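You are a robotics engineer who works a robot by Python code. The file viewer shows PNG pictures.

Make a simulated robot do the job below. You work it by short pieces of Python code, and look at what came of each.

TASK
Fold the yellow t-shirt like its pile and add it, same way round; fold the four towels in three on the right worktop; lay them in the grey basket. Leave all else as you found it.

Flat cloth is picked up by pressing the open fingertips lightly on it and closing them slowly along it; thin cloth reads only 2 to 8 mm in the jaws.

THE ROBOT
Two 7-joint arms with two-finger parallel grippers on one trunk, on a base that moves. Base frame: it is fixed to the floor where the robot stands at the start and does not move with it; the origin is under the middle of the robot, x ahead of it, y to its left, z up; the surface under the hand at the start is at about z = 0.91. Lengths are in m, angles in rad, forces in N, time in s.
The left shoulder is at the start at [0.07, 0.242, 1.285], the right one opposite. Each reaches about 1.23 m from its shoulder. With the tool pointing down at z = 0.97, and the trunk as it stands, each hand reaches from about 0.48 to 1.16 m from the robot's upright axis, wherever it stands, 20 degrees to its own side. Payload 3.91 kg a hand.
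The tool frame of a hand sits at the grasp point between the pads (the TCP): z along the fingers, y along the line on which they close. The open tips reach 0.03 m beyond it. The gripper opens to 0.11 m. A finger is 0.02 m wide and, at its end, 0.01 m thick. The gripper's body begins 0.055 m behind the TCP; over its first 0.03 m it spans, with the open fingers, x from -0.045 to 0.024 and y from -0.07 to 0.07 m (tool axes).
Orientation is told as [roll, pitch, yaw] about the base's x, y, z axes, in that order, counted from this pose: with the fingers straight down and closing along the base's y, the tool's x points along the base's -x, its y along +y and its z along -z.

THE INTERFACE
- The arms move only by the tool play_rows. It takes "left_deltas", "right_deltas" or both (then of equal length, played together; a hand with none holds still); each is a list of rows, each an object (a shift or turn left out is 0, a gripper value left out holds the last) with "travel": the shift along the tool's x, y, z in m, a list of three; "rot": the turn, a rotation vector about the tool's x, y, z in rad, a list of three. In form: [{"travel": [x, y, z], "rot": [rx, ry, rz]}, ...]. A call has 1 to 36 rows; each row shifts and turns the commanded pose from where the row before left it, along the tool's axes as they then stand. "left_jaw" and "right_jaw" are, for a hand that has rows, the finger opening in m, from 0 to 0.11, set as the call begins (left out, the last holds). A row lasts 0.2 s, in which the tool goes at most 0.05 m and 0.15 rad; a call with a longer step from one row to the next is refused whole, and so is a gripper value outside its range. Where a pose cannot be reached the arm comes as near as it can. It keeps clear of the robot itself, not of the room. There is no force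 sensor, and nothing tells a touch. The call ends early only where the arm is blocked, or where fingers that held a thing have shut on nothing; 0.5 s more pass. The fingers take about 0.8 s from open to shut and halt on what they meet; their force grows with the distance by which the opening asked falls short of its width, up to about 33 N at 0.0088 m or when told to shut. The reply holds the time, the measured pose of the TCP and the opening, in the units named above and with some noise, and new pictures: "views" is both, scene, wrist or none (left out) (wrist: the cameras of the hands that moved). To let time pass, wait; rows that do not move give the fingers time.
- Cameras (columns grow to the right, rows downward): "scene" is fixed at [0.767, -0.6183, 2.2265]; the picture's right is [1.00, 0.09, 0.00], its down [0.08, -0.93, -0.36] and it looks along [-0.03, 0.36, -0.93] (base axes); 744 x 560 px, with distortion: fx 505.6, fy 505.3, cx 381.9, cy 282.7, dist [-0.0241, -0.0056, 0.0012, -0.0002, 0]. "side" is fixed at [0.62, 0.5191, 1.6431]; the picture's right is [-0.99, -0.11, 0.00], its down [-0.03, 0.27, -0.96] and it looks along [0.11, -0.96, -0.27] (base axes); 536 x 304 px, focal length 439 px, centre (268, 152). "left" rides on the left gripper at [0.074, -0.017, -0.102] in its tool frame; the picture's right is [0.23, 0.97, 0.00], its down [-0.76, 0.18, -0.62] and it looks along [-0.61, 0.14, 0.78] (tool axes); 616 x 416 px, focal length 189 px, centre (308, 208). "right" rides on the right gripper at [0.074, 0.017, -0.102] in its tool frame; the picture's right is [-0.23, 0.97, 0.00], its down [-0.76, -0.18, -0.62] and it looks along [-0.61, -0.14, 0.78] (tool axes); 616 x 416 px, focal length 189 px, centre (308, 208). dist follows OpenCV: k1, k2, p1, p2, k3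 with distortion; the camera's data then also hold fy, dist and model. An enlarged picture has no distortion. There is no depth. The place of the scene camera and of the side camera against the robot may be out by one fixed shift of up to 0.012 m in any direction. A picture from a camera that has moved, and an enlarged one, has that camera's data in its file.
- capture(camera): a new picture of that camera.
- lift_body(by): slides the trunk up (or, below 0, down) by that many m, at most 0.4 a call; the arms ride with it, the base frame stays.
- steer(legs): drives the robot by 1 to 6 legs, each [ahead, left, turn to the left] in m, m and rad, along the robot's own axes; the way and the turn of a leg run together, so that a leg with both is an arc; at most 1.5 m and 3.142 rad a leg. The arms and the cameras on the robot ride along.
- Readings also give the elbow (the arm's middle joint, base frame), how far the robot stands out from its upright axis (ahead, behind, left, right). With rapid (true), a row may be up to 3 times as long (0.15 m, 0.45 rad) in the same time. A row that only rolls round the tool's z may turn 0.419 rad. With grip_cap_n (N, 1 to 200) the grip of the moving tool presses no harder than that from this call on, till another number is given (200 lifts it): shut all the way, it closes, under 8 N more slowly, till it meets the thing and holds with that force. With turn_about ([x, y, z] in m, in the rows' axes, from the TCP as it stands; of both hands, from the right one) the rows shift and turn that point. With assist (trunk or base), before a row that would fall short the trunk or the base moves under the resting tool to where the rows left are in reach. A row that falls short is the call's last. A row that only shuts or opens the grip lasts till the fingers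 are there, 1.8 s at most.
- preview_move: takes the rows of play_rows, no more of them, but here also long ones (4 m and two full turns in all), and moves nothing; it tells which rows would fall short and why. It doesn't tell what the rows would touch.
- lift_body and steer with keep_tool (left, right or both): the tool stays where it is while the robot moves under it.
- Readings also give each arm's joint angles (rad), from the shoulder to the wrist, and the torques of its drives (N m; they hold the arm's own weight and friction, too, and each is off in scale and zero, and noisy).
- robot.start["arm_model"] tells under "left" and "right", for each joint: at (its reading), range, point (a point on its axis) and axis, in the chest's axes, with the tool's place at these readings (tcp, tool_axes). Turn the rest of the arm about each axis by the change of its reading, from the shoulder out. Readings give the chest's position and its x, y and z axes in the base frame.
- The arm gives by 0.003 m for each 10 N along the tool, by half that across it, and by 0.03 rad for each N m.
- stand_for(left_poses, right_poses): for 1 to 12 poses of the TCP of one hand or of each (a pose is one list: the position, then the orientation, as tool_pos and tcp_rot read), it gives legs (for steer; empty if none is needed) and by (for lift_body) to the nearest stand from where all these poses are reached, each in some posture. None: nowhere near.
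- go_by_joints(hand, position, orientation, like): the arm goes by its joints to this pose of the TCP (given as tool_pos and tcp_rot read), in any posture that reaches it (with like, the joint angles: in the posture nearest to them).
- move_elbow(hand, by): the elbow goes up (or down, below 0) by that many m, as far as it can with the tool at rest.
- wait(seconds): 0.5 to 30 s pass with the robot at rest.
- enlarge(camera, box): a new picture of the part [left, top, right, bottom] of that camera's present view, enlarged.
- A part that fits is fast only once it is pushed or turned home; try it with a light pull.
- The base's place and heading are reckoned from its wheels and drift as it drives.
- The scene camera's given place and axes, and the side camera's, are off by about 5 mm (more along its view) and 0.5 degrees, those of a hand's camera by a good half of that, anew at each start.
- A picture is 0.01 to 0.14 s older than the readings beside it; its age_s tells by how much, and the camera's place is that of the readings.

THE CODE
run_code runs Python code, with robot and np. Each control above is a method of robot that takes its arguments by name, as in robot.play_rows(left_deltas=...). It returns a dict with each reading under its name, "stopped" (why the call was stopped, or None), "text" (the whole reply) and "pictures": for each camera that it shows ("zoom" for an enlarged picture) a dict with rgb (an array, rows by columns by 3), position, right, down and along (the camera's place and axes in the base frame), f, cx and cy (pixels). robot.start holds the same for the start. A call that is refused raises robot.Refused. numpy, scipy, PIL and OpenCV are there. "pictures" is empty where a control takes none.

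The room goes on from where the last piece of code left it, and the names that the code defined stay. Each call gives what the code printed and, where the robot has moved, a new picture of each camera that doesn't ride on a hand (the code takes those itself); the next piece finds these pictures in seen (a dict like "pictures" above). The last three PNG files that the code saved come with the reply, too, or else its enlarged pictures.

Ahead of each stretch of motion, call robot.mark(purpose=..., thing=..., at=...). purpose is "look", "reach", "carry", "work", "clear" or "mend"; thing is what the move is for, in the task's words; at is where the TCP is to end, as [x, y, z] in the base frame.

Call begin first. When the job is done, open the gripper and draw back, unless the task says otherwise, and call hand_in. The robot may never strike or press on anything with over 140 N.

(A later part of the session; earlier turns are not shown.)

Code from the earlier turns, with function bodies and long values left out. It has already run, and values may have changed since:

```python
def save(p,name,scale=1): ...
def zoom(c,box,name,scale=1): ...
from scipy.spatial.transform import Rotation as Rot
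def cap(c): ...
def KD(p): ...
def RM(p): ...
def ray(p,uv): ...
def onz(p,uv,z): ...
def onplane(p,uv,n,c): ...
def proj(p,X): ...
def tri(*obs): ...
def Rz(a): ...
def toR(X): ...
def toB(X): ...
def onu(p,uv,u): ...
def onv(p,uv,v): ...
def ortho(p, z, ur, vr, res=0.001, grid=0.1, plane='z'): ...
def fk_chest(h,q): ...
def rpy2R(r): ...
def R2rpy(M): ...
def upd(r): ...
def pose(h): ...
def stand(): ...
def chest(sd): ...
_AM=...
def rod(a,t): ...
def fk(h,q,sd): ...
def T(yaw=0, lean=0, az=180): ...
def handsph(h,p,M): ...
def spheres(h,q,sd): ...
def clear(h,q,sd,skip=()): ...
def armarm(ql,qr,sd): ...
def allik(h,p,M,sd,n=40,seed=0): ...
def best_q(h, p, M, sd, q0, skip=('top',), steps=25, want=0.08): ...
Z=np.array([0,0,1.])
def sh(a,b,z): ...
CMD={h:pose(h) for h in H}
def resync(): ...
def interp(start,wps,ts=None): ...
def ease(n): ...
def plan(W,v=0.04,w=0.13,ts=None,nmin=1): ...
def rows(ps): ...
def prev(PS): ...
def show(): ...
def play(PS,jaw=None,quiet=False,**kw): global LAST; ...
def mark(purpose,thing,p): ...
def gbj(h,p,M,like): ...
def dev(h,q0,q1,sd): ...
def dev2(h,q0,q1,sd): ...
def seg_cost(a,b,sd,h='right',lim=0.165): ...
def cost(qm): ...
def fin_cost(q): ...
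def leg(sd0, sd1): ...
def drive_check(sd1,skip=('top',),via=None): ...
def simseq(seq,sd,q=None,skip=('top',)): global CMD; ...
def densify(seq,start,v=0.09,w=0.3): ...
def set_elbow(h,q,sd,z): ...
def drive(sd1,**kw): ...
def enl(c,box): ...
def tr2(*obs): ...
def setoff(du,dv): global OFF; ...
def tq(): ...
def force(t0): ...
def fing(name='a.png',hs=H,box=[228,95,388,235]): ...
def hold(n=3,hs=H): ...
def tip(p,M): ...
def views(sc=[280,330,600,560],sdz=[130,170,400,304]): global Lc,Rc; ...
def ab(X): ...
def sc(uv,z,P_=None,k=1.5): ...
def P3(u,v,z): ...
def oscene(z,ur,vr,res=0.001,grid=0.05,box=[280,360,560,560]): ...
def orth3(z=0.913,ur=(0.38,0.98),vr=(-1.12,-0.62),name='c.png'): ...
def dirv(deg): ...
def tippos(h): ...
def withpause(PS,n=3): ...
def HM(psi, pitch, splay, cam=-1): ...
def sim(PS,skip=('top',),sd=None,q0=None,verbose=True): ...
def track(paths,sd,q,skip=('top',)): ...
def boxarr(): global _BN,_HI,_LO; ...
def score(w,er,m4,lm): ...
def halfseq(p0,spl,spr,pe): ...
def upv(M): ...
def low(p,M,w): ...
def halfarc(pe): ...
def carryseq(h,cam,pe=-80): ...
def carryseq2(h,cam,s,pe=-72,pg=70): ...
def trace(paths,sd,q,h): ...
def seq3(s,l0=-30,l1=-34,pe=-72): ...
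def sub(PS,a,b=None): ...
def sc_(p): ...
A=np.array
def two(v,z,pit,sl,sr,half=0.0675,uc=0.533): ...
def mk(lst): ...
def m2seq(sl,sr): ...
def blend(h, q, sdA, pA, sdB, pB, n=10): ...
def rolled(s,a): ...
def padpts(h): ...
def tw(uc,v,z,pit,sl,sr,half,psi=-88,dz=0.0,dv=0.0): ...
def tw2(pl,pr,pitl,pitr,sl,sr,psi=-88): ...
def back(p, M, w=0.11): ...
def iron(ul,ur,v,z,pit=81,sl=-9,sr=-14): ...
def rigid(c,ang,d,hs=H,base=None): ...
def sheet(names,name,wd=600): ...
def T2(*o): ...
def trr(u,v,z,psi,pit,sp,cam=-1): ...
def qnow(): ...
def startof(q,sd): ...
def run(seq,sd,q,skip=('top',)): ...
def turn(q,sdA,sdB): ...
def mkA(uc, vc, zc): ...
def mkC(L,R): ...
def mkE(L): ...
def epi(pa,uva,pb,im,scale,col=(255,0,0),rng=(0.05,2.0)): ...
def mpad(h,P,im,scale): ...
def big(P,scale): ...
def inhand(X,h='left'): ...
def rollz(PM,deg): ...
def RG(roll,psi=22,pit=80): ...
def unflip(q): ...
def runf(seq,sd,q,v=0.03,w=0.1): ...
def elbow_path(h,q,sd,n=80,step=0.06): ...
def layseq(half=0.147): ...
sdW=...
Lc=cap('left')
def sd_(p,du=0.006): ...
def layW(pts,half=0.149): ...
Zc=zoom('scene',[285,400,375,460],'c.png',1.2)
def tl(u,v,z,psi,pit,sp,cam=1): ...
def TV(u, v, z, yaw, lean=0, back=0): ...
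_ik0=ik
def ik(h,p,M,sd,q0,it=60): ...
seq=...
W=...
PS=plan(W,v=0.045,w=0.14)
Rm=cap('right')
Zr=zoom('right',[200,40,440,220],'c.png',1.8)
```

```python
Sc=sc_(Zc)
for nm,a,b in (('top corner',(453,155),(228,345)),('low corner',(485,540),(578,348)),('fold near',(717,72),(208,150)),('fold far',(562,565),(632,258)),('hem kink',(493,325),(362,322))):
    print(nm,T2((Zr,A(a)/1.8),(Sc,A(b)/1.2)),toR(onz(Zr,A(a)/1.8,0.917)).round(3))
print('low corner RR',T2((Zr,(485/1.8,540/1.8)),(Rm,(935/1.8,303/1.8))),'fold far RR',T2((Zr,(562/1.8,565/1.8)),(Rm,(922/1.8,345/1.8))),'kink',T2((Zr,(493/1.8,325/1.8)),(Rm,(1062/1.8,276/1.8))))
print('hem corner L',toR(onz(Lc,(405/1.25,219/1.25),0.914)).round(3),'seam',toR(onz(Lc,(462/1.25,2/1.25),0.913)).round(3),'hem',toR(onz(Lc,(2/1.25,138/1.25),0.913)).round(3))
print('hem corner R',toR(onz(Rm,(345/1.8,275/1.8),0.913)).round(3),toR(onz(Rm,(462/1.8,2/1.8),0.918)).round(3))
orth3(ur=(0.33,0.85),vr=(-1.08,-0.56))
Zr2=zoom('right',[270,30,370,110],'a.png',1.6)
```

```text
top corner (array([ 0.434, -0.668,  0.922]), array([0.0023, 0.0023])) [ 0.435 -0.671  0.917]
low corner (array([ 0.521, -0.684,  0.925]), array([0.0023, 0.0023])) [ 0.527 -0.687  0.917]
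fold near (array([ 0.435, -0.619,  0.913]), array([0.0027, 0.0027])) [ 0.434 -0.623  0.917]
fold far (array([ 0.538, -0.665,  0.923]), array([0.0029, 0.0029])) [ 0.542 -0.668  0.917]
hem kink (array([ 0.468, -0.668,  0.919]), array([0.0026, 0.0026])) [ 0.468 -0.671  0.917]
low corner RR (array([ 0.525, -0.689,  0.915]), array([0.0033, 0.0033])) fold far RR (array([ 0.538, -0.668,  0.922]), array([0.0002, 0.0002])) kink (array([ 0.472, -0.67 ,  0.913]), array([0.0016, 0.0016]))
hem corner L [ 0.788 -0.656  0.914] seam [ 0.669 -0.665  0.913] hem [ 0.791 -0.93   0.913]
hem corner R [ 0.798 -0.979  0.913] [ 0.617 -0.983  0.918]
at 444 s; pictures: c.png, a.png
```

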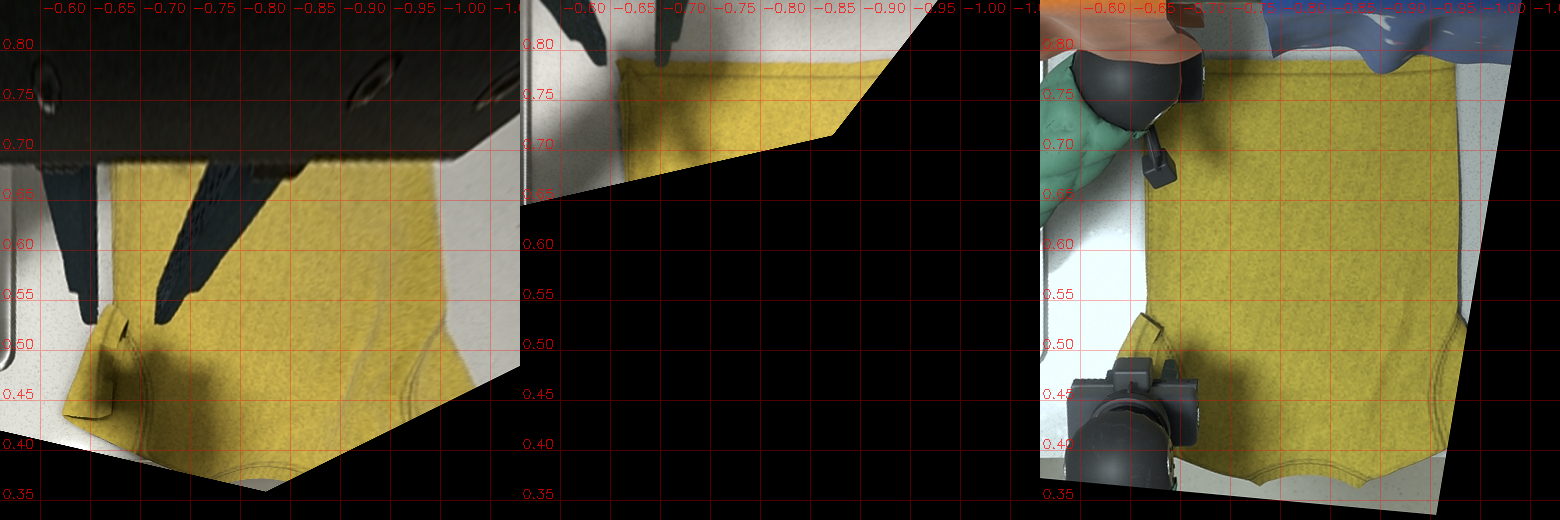

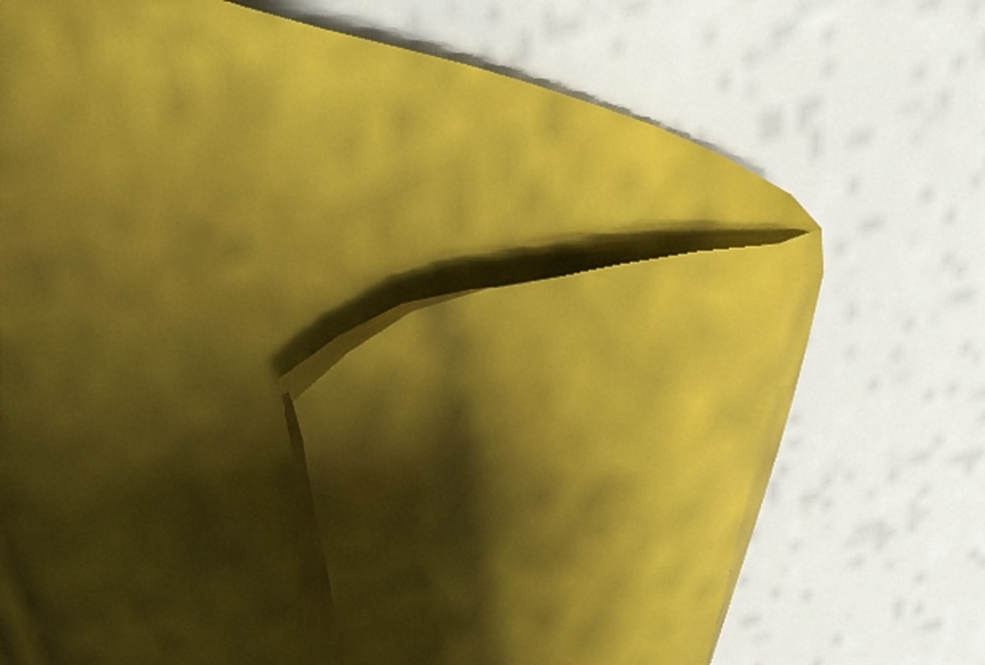

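```python
gl=P3(0.770,-0.675,0.9110); gr=P3(0.453,-0.661,0.9140)
W={'left':[TV(*(gl+0.016*Z),0,0,4),TV(*(gl+0.005*Z),0,0,3),TV(*gl,0,0,3)],'right':[TV(*(gr+P3(0.004,-0.002,0.022)),0,0,7),TV(*(gr+0.007*Z),0,0,4),TV(*gr,0,0,4)]}
PS=plan(W,v=0.022); sim(PS); mark('reach','yellow t-shirt',W['right'][-1][0]); play(PS,jaw=0.03); fing('a.png')
```

```text
sim left n 5 err 0.000 [ 0.77  0.07 -0.67  1.04  0.45 -1.61  0.81] elb [ 0.4  -0.32  1.12] (0.37, 'q2', 5) [('top*', (0.083, 5)), ('orange', (0.13, 0)), ('tap', (0.151, 4))]
 sim right n 5 err 0.000 [ 0.1  -0.02 -0.35  1.91  0.01 -1.93  0.08] elb [-0.03 -0.7   0.96] (0.06, 'q6', 4) [('top*', (0.085, 5)), ('orange', (0.271, 0)), ('blue', (0.287, 0))]
 arms 0.094
  left [ 0.7683 -0.6735  0.9428] d [-0.1  1.5  1.8] rot err 0.004 w 0.0298 q [ 0.77  0.08 -0.68  1.06  0.47 -1.62  0.81] elb [ 0.4  -0.32  1.13]
  right [ 0.4514 -0.6605  0.9451] d [0.5 0.5 1.2] rot err 0.002 w 0.0298 q [ 0.1  -0.02 -0.35  1.91  0.01 -1.94  0.08] elb [-0.04 -0.7   0.96]
  stand [-0.1276 -0.4414 -0.2793  1.494 ] t 445.5 stopped None
at 445 s; pictures: scene, side, a.png
```

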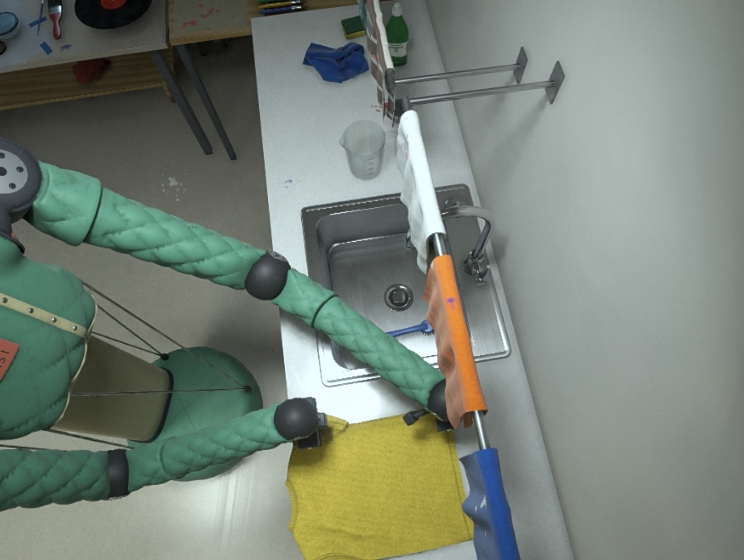

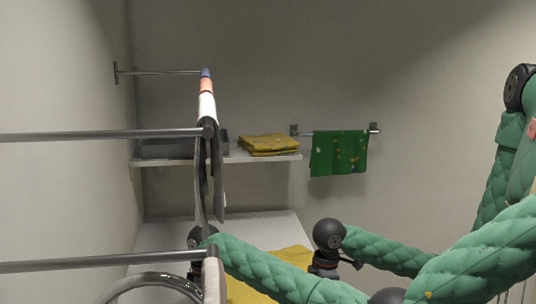

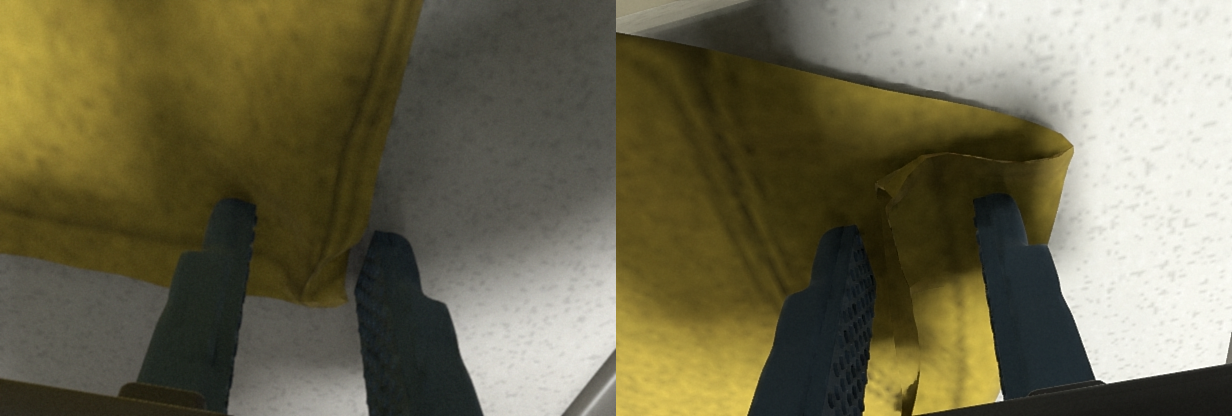

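```python
mark('work','yellow t-shirt',CMD['left'][0]); n=6
def ramp(h,d,n,lag=1): return [(CMD[h][0]+A(d)*min(1,max(0,i-lag)/(n-lag)),CMD[h][1]) for i in range(n+1)]
play({'left':ramp('left',[0,-0.009,0],n),'right':ramp('right',[0,0.006,0.0005],n)},jaw=0.0,grip_cap_n=7.5); fing('a.png')
```

```text
left [ 0.7683 -0.6809  0.9427] d [-0.1  3.1  1.7] rot err 0.003 w 0.0036 q [ 0.78  0.07 -0.68  1.04  0.46 -1.61  0.82] elb [ 0.4  -0.33  1.13]
  right [ 0.4516 -0.6547  0.9455] d [0.7 0.3 1.1] rot err 0.004 w 0.0036 q [ 0.1  -0.02 -0.36  1.91  0.   -1.93  0.08] elb [-0.04 -0.69  0.96]
  stand [-0.1276 -0.4414 -0.2793  1.4938] t 448.6 stopped None
at 449 s; pictures: scene, side, a.png
```

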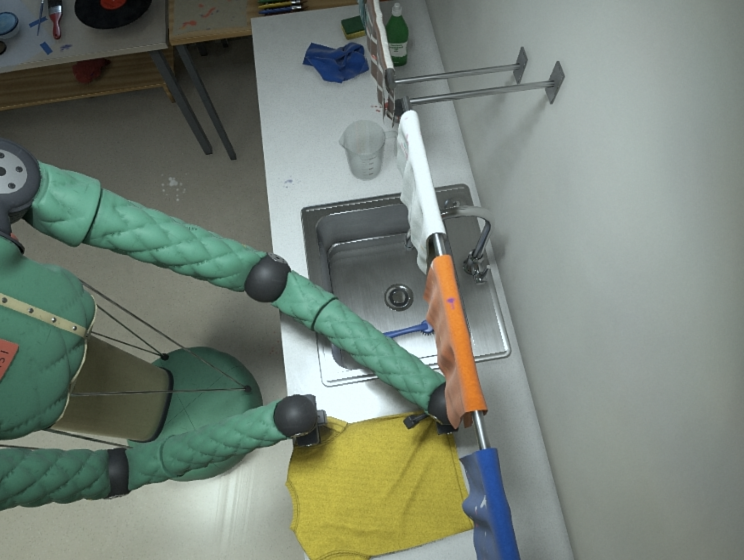

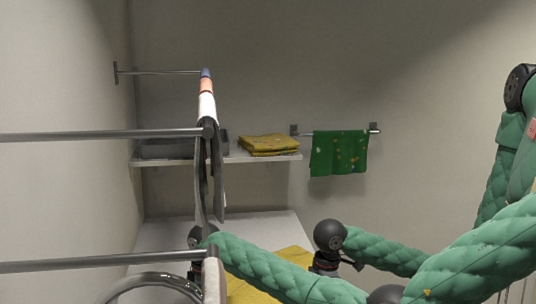

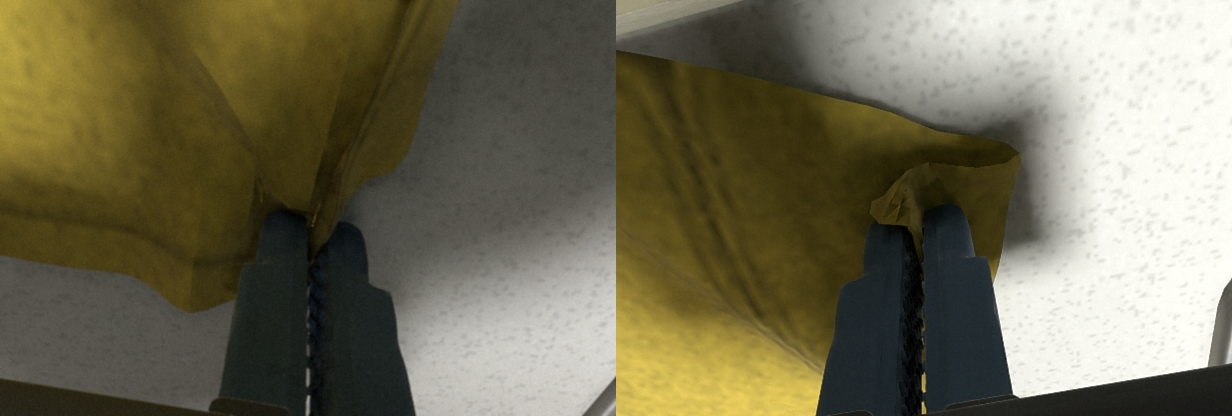

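```python
W={'left':[TV(0.770,-0.685,0.917,0,0,4),TV(0.770,-0.688,0.927,0,0,5),TV(0.770,-0.695,0.94,0,-3,6)],'right':[TV(0.453,-0.645,0.928,0,0,6),TV(0.453,-0.632,0.95,0,0,9),TV(0.454,-0.635,0.982,0,0,13)]}
PS=withpause(plan(W,v=0.018),1); sim(PS); mark('work','yellow t-shirt',P3(0.455,-0.88,0.95)); play(PS,jaw=0.0,grip_cap_n=25); views(); fing('c.png',box=[180,20,440,240])
```

```text
sim left n 7 err 0.000 [ 0.8   0.05 -0.72  1.06  0.41 -1.65  0.85] elb [ 0.41 -0.34  1.14] (0.36, 'q6', 7) [('top*', (0.083, 1)), ('orange', (0.139, 7)), ('blue', (0.153, 7))]
 sim right n 7 err 0.000 [ 0.09 -0.03 -0.39  2.05 -0.03 -1.91  0.1 ] elb [-0.03 -0.68  0.96] (0.08, 'q6', 2) [('top*', (0.086, 1)), ('orange', (0.287, 7)), ('blue', (0.315, 1))]
 arms 0.069
  left [ 0.767  -0.6958  0.9693] d [ 0.1  0.8 -0.5] rot err 0.002 w 0.003 q [ 0.8   0.06 -0.71  1.08  0.41 -1.66  0.85] elb [ 0.4  -0.33  1.14]
  right [ 0.4477 -0.6346  1.0107] d [ 0.4  0.4 -0.5] rot err 0.003 w 0.003 q [ 0.09 -0.03 -0.4   2.06 -0.03 -1.91  0.11] elb [-0.04 -0.68  0.96]
  stand [-0.1276 -0.4414 -0.2793  1.4938] t 451.3 stopped None
at 451 s; pictures: scene, side, a.png, b.png, c.png
```

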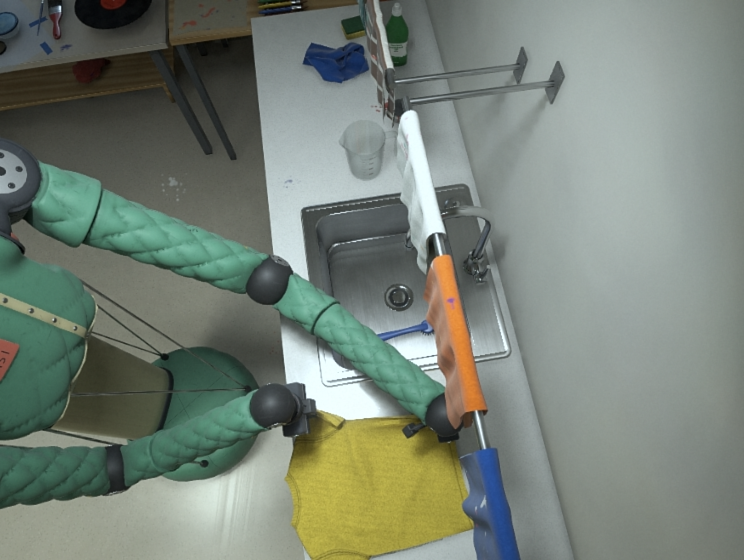

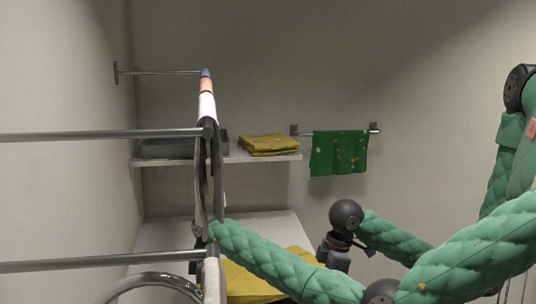

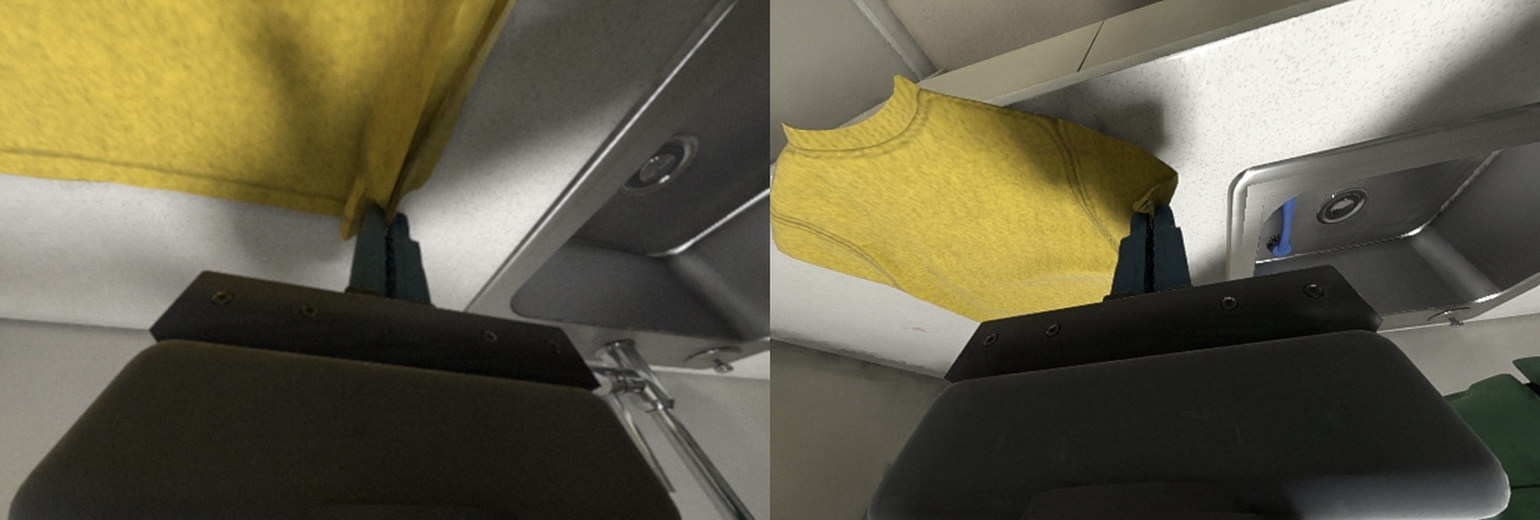

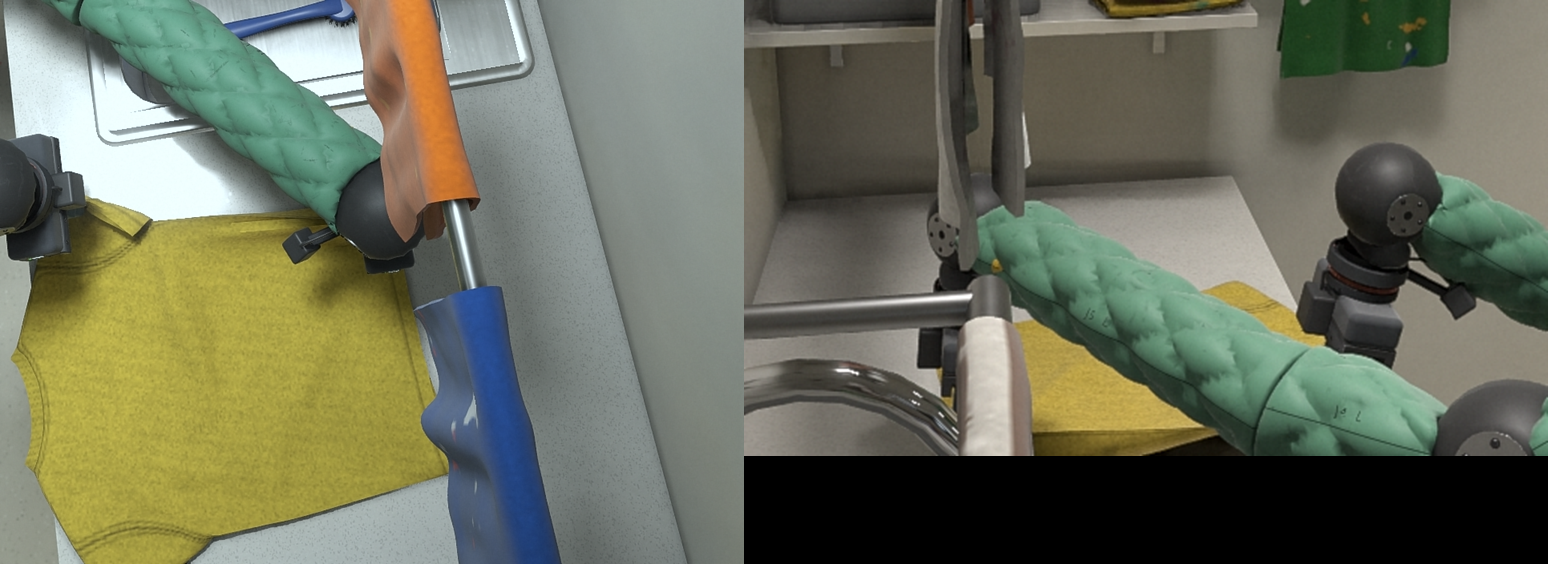

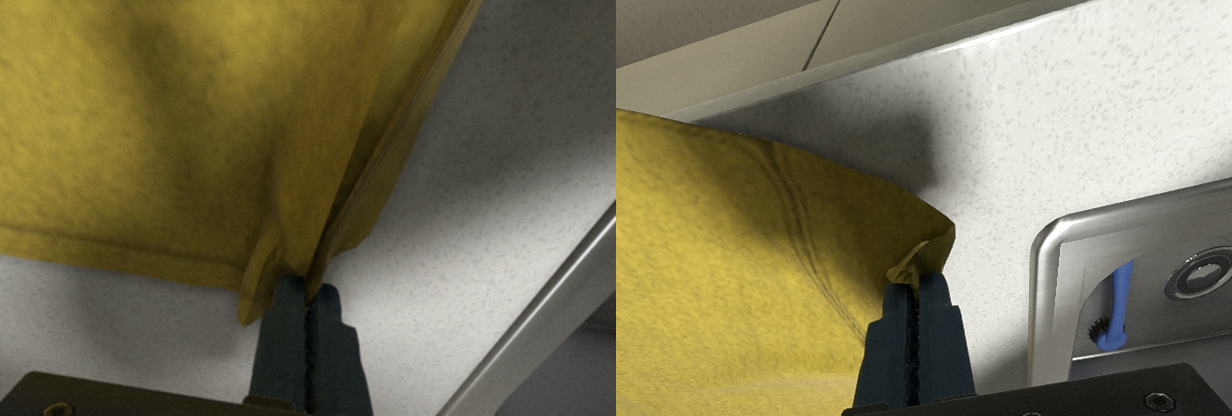

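```python
Wl=[TV(0.770,-0.712,0.950,0,-7,8),TV(0.770,-0.735,0.953,0,-14,10),TV(0.771,-0.756,0.944,0,-21,13),TV(0.772,-0.768,0.930,0,-25,15)]
Wr=[TV(0.454,-0.675,1.018,0,-7,15),TV(0.454,-0.738,1.030,0,-15,15),TV(0.453,-0.812,0.998,0,-25,13),TV(0.452,-0.855,0.936,0,-32,12)]
PS=plan({'left':Wl,'right':Wr},v=0.028,w=0.1); sim(PS); play(PS); views(); orth3(0.916,ur=(0.33,0.85),vr=(-1.08,-0.6))
```

```text
sim left n 13 err 0.000 [ 0.97 -0.18 -0.94  0.64  0.19 -1.65  0.9 ] elb [ 0.41 -0.47  1.21] (0.2, 'q2', 13) [('top*', (0.066, 13)), ('orange', (0.132, 5)), ('blue', (0.133, 4))]
 sim right n 13 err 0.000 [ 0.14  0.06  0.18  1.81  0.67 -1.93 -0.15] elb [-0.02 -0.76  0.96] (0.02, 'q6', 7) [('top*', (0.062, 13)), ('shelf', (0.108, 13)), ('pile', (0.115, 12))]
 arms 0.069
  left [ 0.7645 -0.7815  0.9557] d [ 0.2 -1.2 -0.6] rot err 0.003 w 0.003 q [ 0.96 -0.16 -0.93  0.67  0.18 -1.66  0.9 ] elb [ 0.4  -0.46  1.21]
  right [ 0.4471 -0.8704  0.9609] d [1.3 0.1 0. ] rot err 0.006 w 0.003 q [ 0.13  0.31 -0.05  1.82  0.91 -1.73  0.06] elb [-0.07 -0.88  0.99]
  stand [-0.1276 -0.4415 -0.2793  1.4941] t 455.0 stopped None
at 455 s; pictures: scene, side, a.png, b.png, c.png
```

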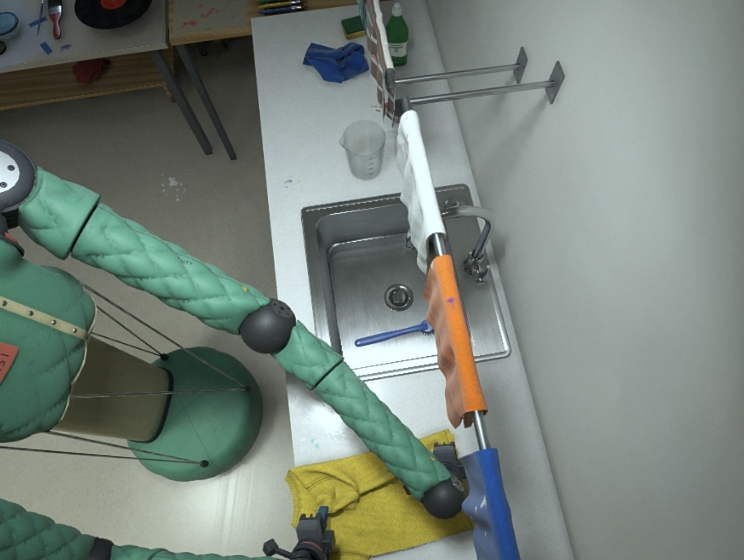

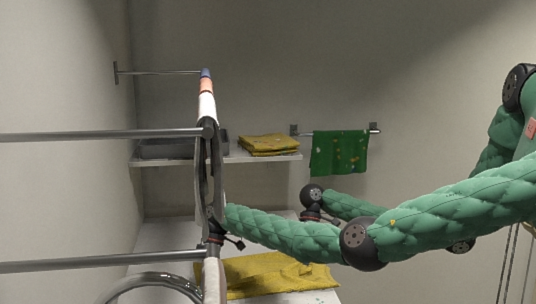

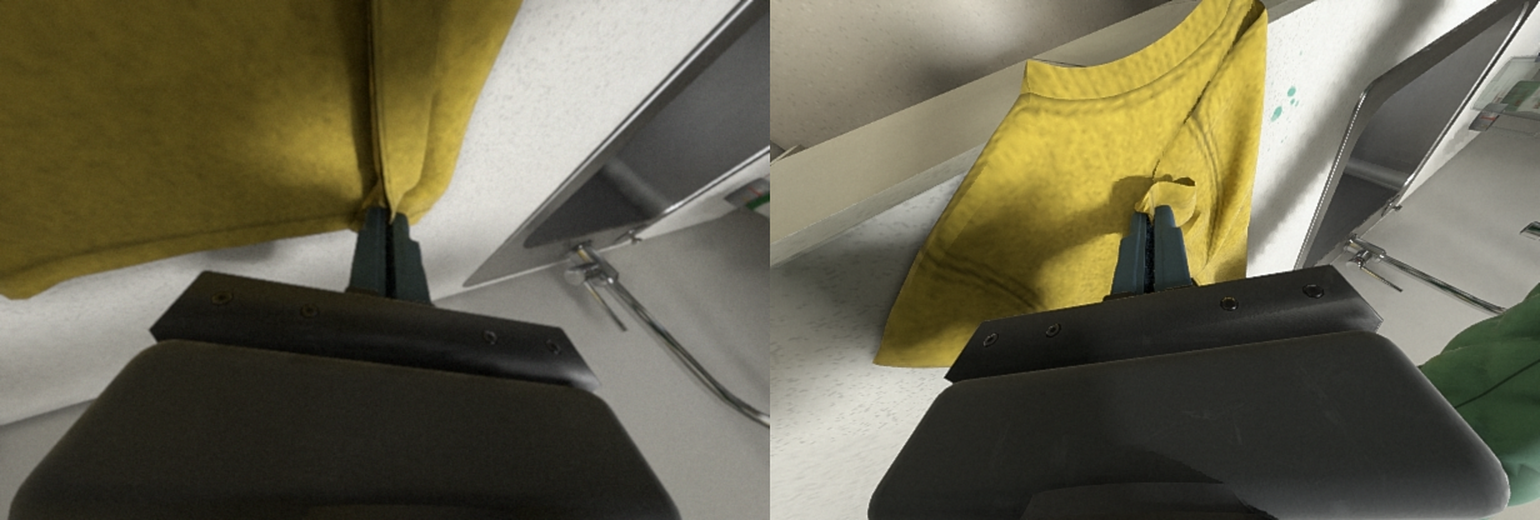

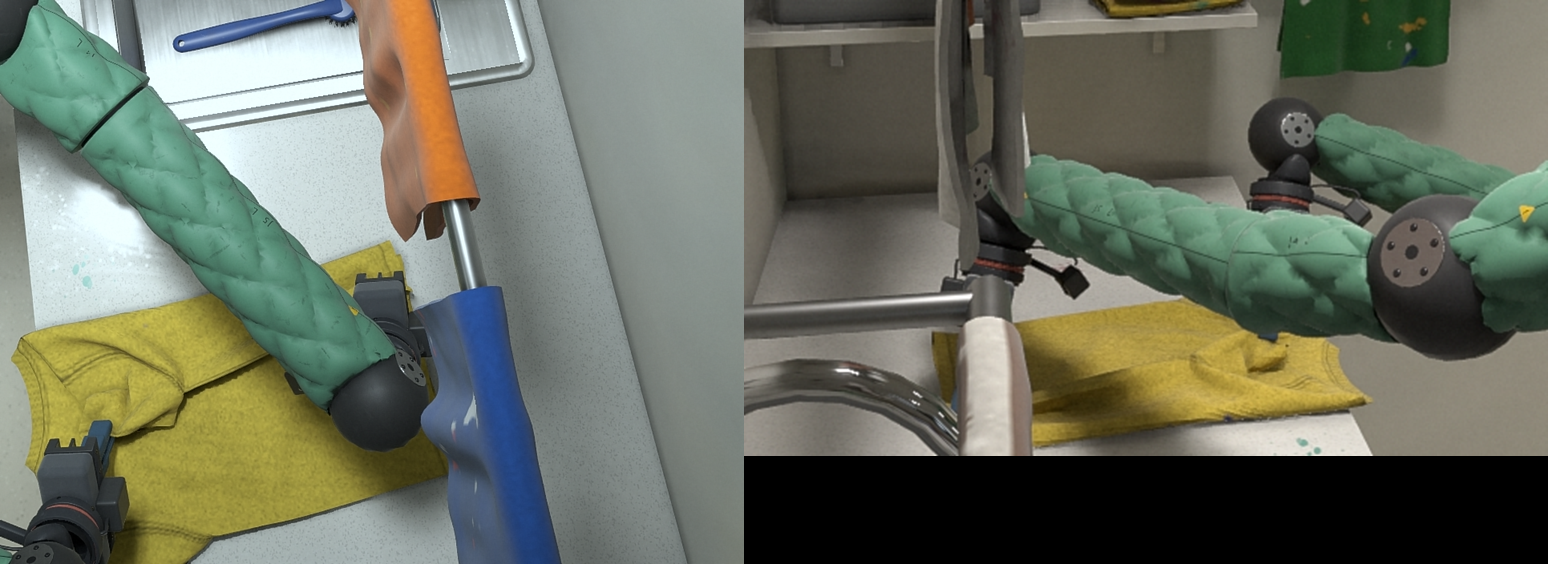

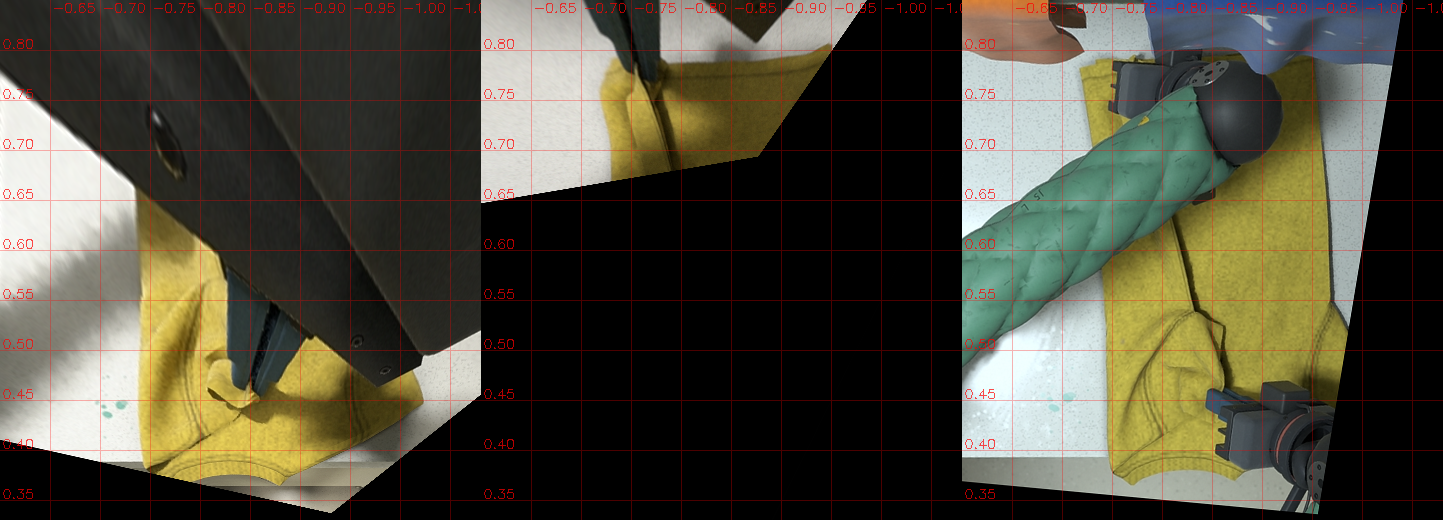

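```python
fing('a.png',box=[220,70,420,230])
Zc=zoom('scene',[280,450,380,545],'b.png',1.4)
Zs=zoom('side',[200,245,345,304],'c.png',2.2)
```

```text
at 455 s; pictures: a.png, b.png, c.png
```

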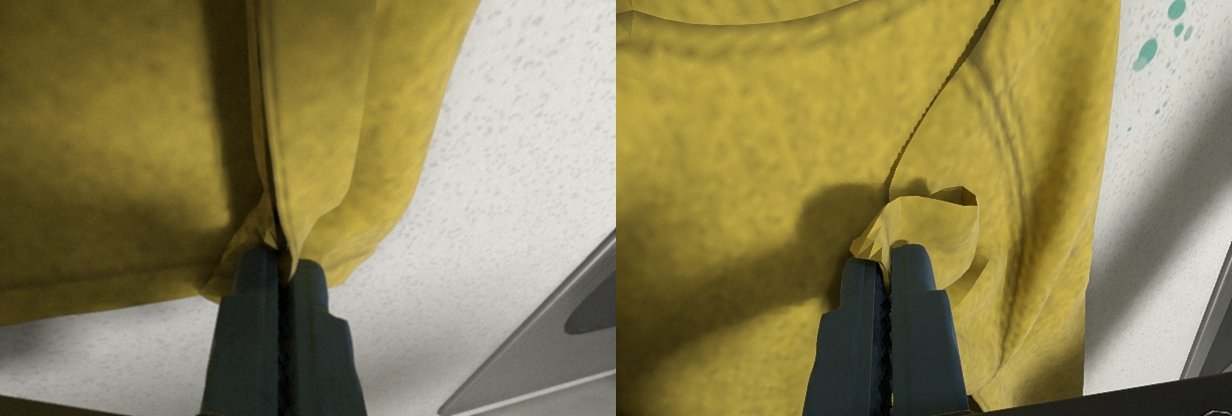

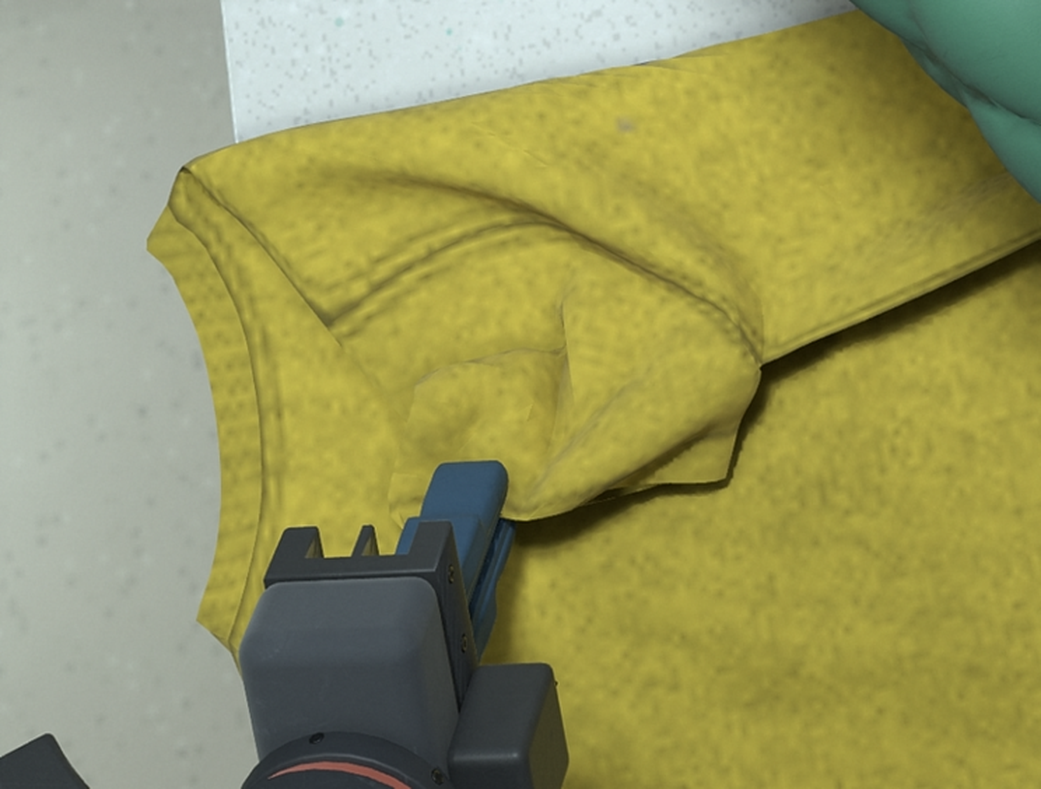

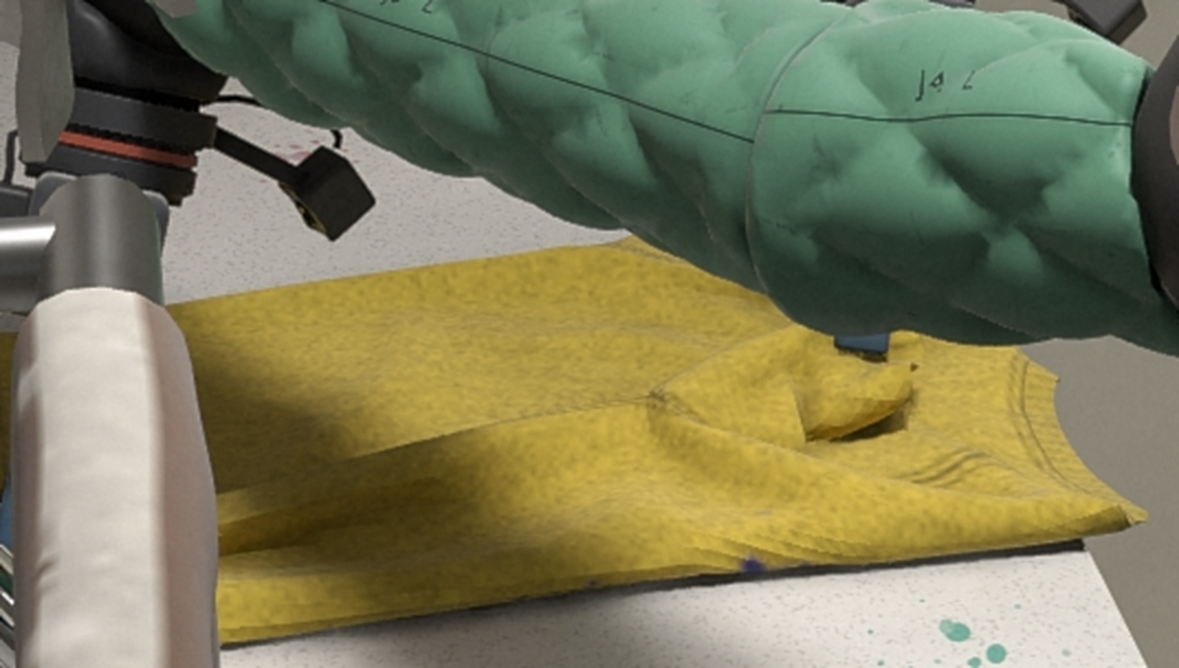

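```python
Wl=[TV(0.773,-0.780,0.930,0,-28,17),TV(0.774,-0.790,0.926,0,-31,20)]
Wr=[TV(0.452,-0.875,0.938,0,-38,12),TV(0.452,-0.893,0.932,0,-43,12)]
PS=plan({'left':Wl,'right':Wr},v=0.012,w=0.06); sim(PS); play(PS)
fing('a.png',box=[220,70,420,230]); Lc=cap('left');Rc=cap('right'); orth3(0.916,ur=(0.33,0.85),vr=(-1.08,-0.6))
Zs=zoom('side',[200,245,345,304],'b.png',2.2)
```

```text
sim left n 6 err 0.000 [ 1.02 -0.28 -1.01  0.43  0.11 -1.58  0.9 ] elb [ 0.39 -0.52  1.24] (0.1, 'q2', 6) [('top*', (0.05, 6)), ('orange', (0.161, 0)), ('blue', (0.161, 0))]
 sim right n 6 err 0.000 [ 0.15  0.31  0.06  1.69  1.1  -1.76 -0.03] elb [-0.06 -0.89  0.99] (0.25, 'q6', 6) [('top*', (0.039, 6)), ('shelf', (0.077, 6)), ('pile', (0.094, 4))]
 arms 0.157
  left [ 0.7643 -0.8055  0.9495] d [ 0.6 -1.  -0.7] rot err 0.005 w 0.003 q [ 1.   -0.26 -1.    0.49  0.11 -1.6   0.9 ] elb [ 0.39 -0.51  1.24]
  right [ 0.4472 -0.9124  0.9536] d [1.5 0.6 0.1] rot err 0.003 w 0.003 q [ 0.14  0.33  0.03  1.7   1.12 -1.73 -0.  ] elb [-0.07 -0.89  1.  ]
  stand [-0.1276 -0.4414 -0.2793  1.4939] t 456.9 stopped None
at 457 s; pictures: scene, side, a.png, c.png, b.png
```

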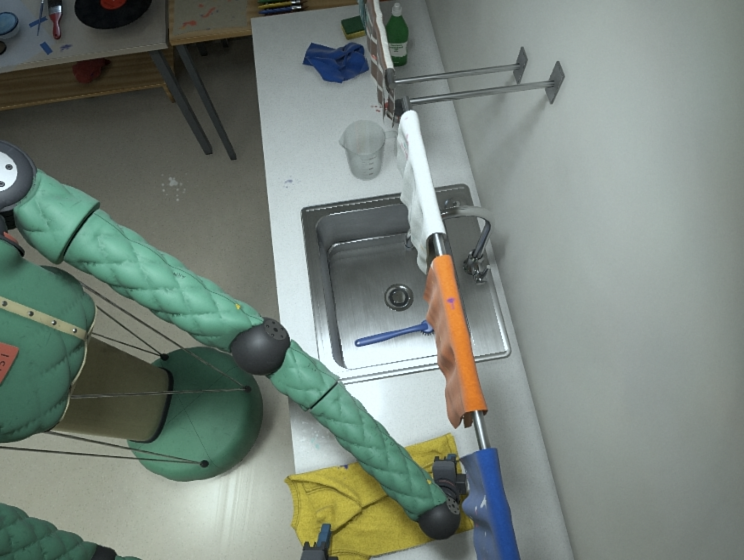

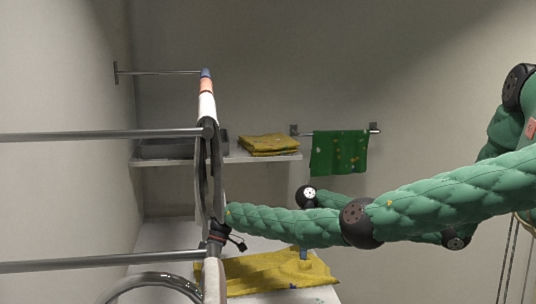

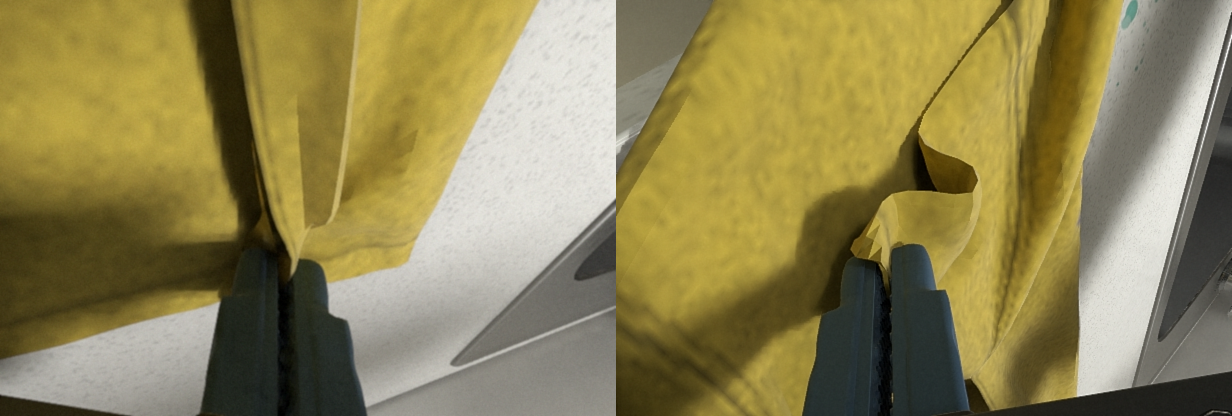

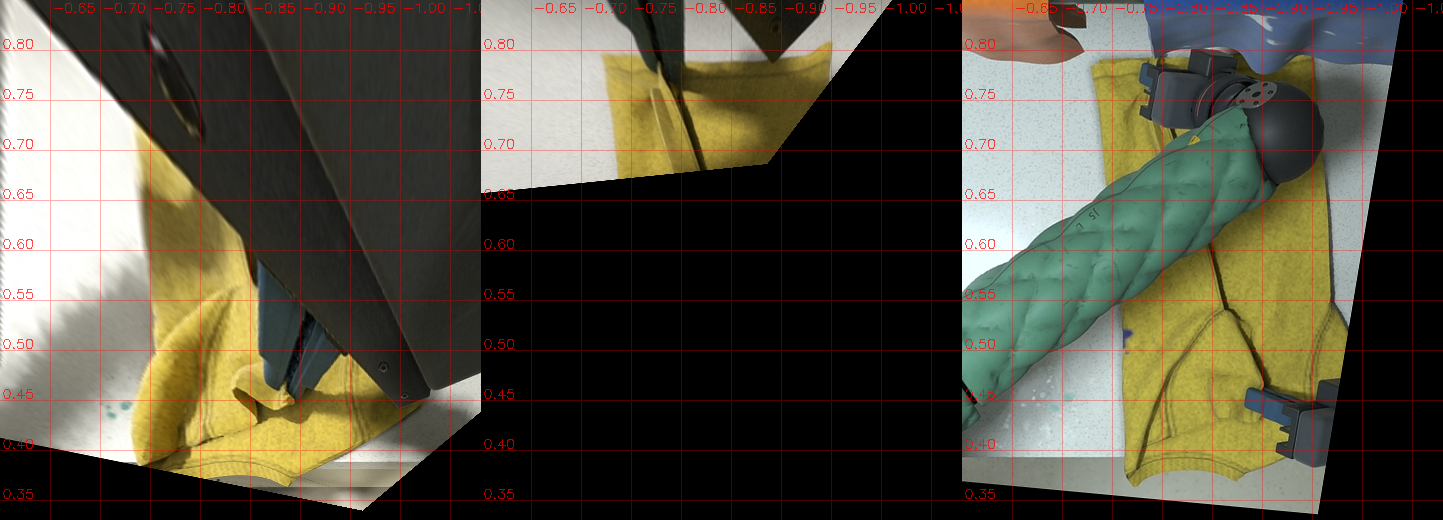

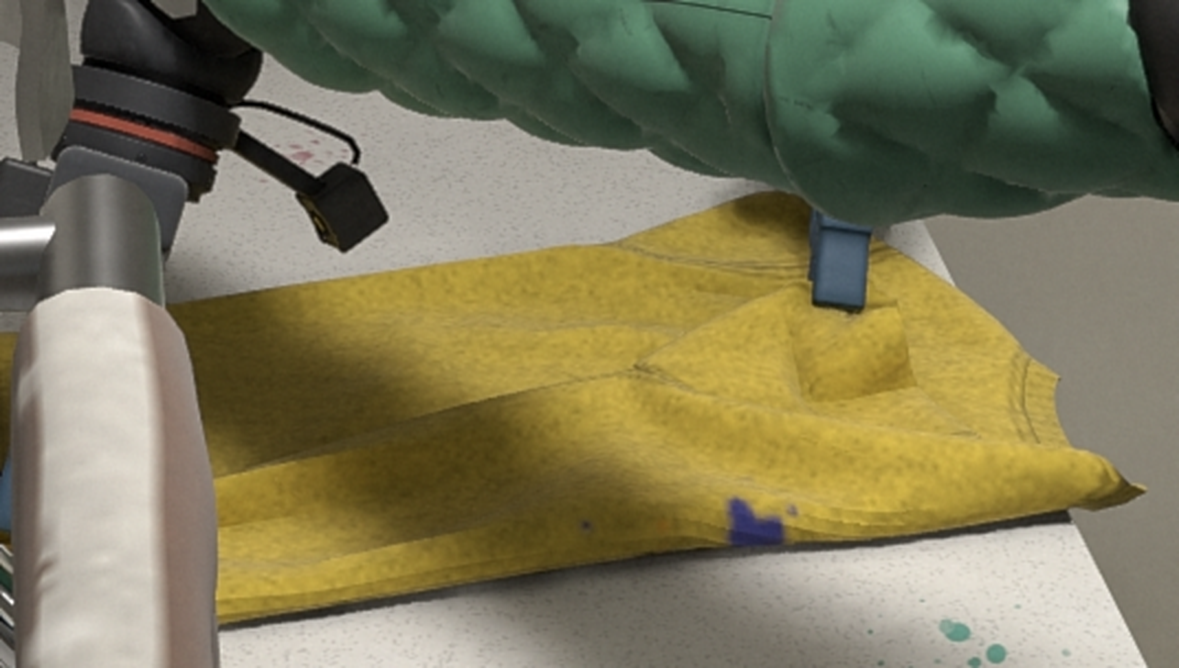

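```python
Wl=[TV(0.773,-0.772,0.944,0,-26,16),TV(0.772,-0.752,0.950,0,-20,13),TV(0.772,-0.752,0.936,0,-22,13),TV(0.772,-0.757,0.926,0,-25,14)]
Wr=[TV(0.452,-0.862,0.972,0,-36,12),TV(0.452,-0.825,0.985,0,-30,12),TV(0.453,-0.835,0.955,0,-34,12),TV(0.454,-0.850,0.934,0,-40,12)]
PS=plan({'left':Wl,'right':Wr},v=0.02,w=0.08); sim(PS); mark('mend','yellow t-shirt: set the left fold line',Wr[-1][0]); play(PS)
fing('a.png',box=[220,70,420,230]); Lc=cap('left');Rc=cap('right'); orth3(0.916,ur=(0.33,0.85),vr=(-1.08,-0.6))
Zs=zoom('side',[200,245,345,304],'b.png',2.2)
```

```text
sim left n 12 err 0.000 [ 0.95 -0.16 -0.93  0.66  0.18 -1.66  0.89] elb [ 0.41 -0.46  1.2 ] (0.1, 'q2', 0) [('top*', (0.05, 0)), ('orange', (0.141, 7)), ('blue', (0.142, 7))]
 sim right n 12 err 0.000 [ 0.13  0.32 -0.02  1.76  1.06 -1.71  0.04] elb [-0.07 -0.88  0.99] (0.24, 'q6', 7) [('top*', (0.039, 0)), ('shelf', (0.068, 2)), ('pile', (0.079, 3))]
 arms 0.152
  left [ 0.7644 -0.7697  0.9516] d [-0.3 -0.4 -0.8] rot err 0.006 w 0.003 q [ 0.94 -0.15 -0.91  0.7   0.18 -1.68  0.89] elb [ 0.4  -0.45  1.2 ]
  right [ 0.4484 -0.8685  0.9564] d [ 0.6  0.4 -0.1] rot err 0.008 w 0.003 q [ 0.13  0.37 -0.08  1.77  1.09 -1.65  0.08] elb [-0.08 -0.91  1.  ]
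  stand [-0.1276 -0.4415 -0.2793  1.4947] t 460.4 stopped None
at 460 s; pictures: scene, side, a.png, c.png, b.png
```

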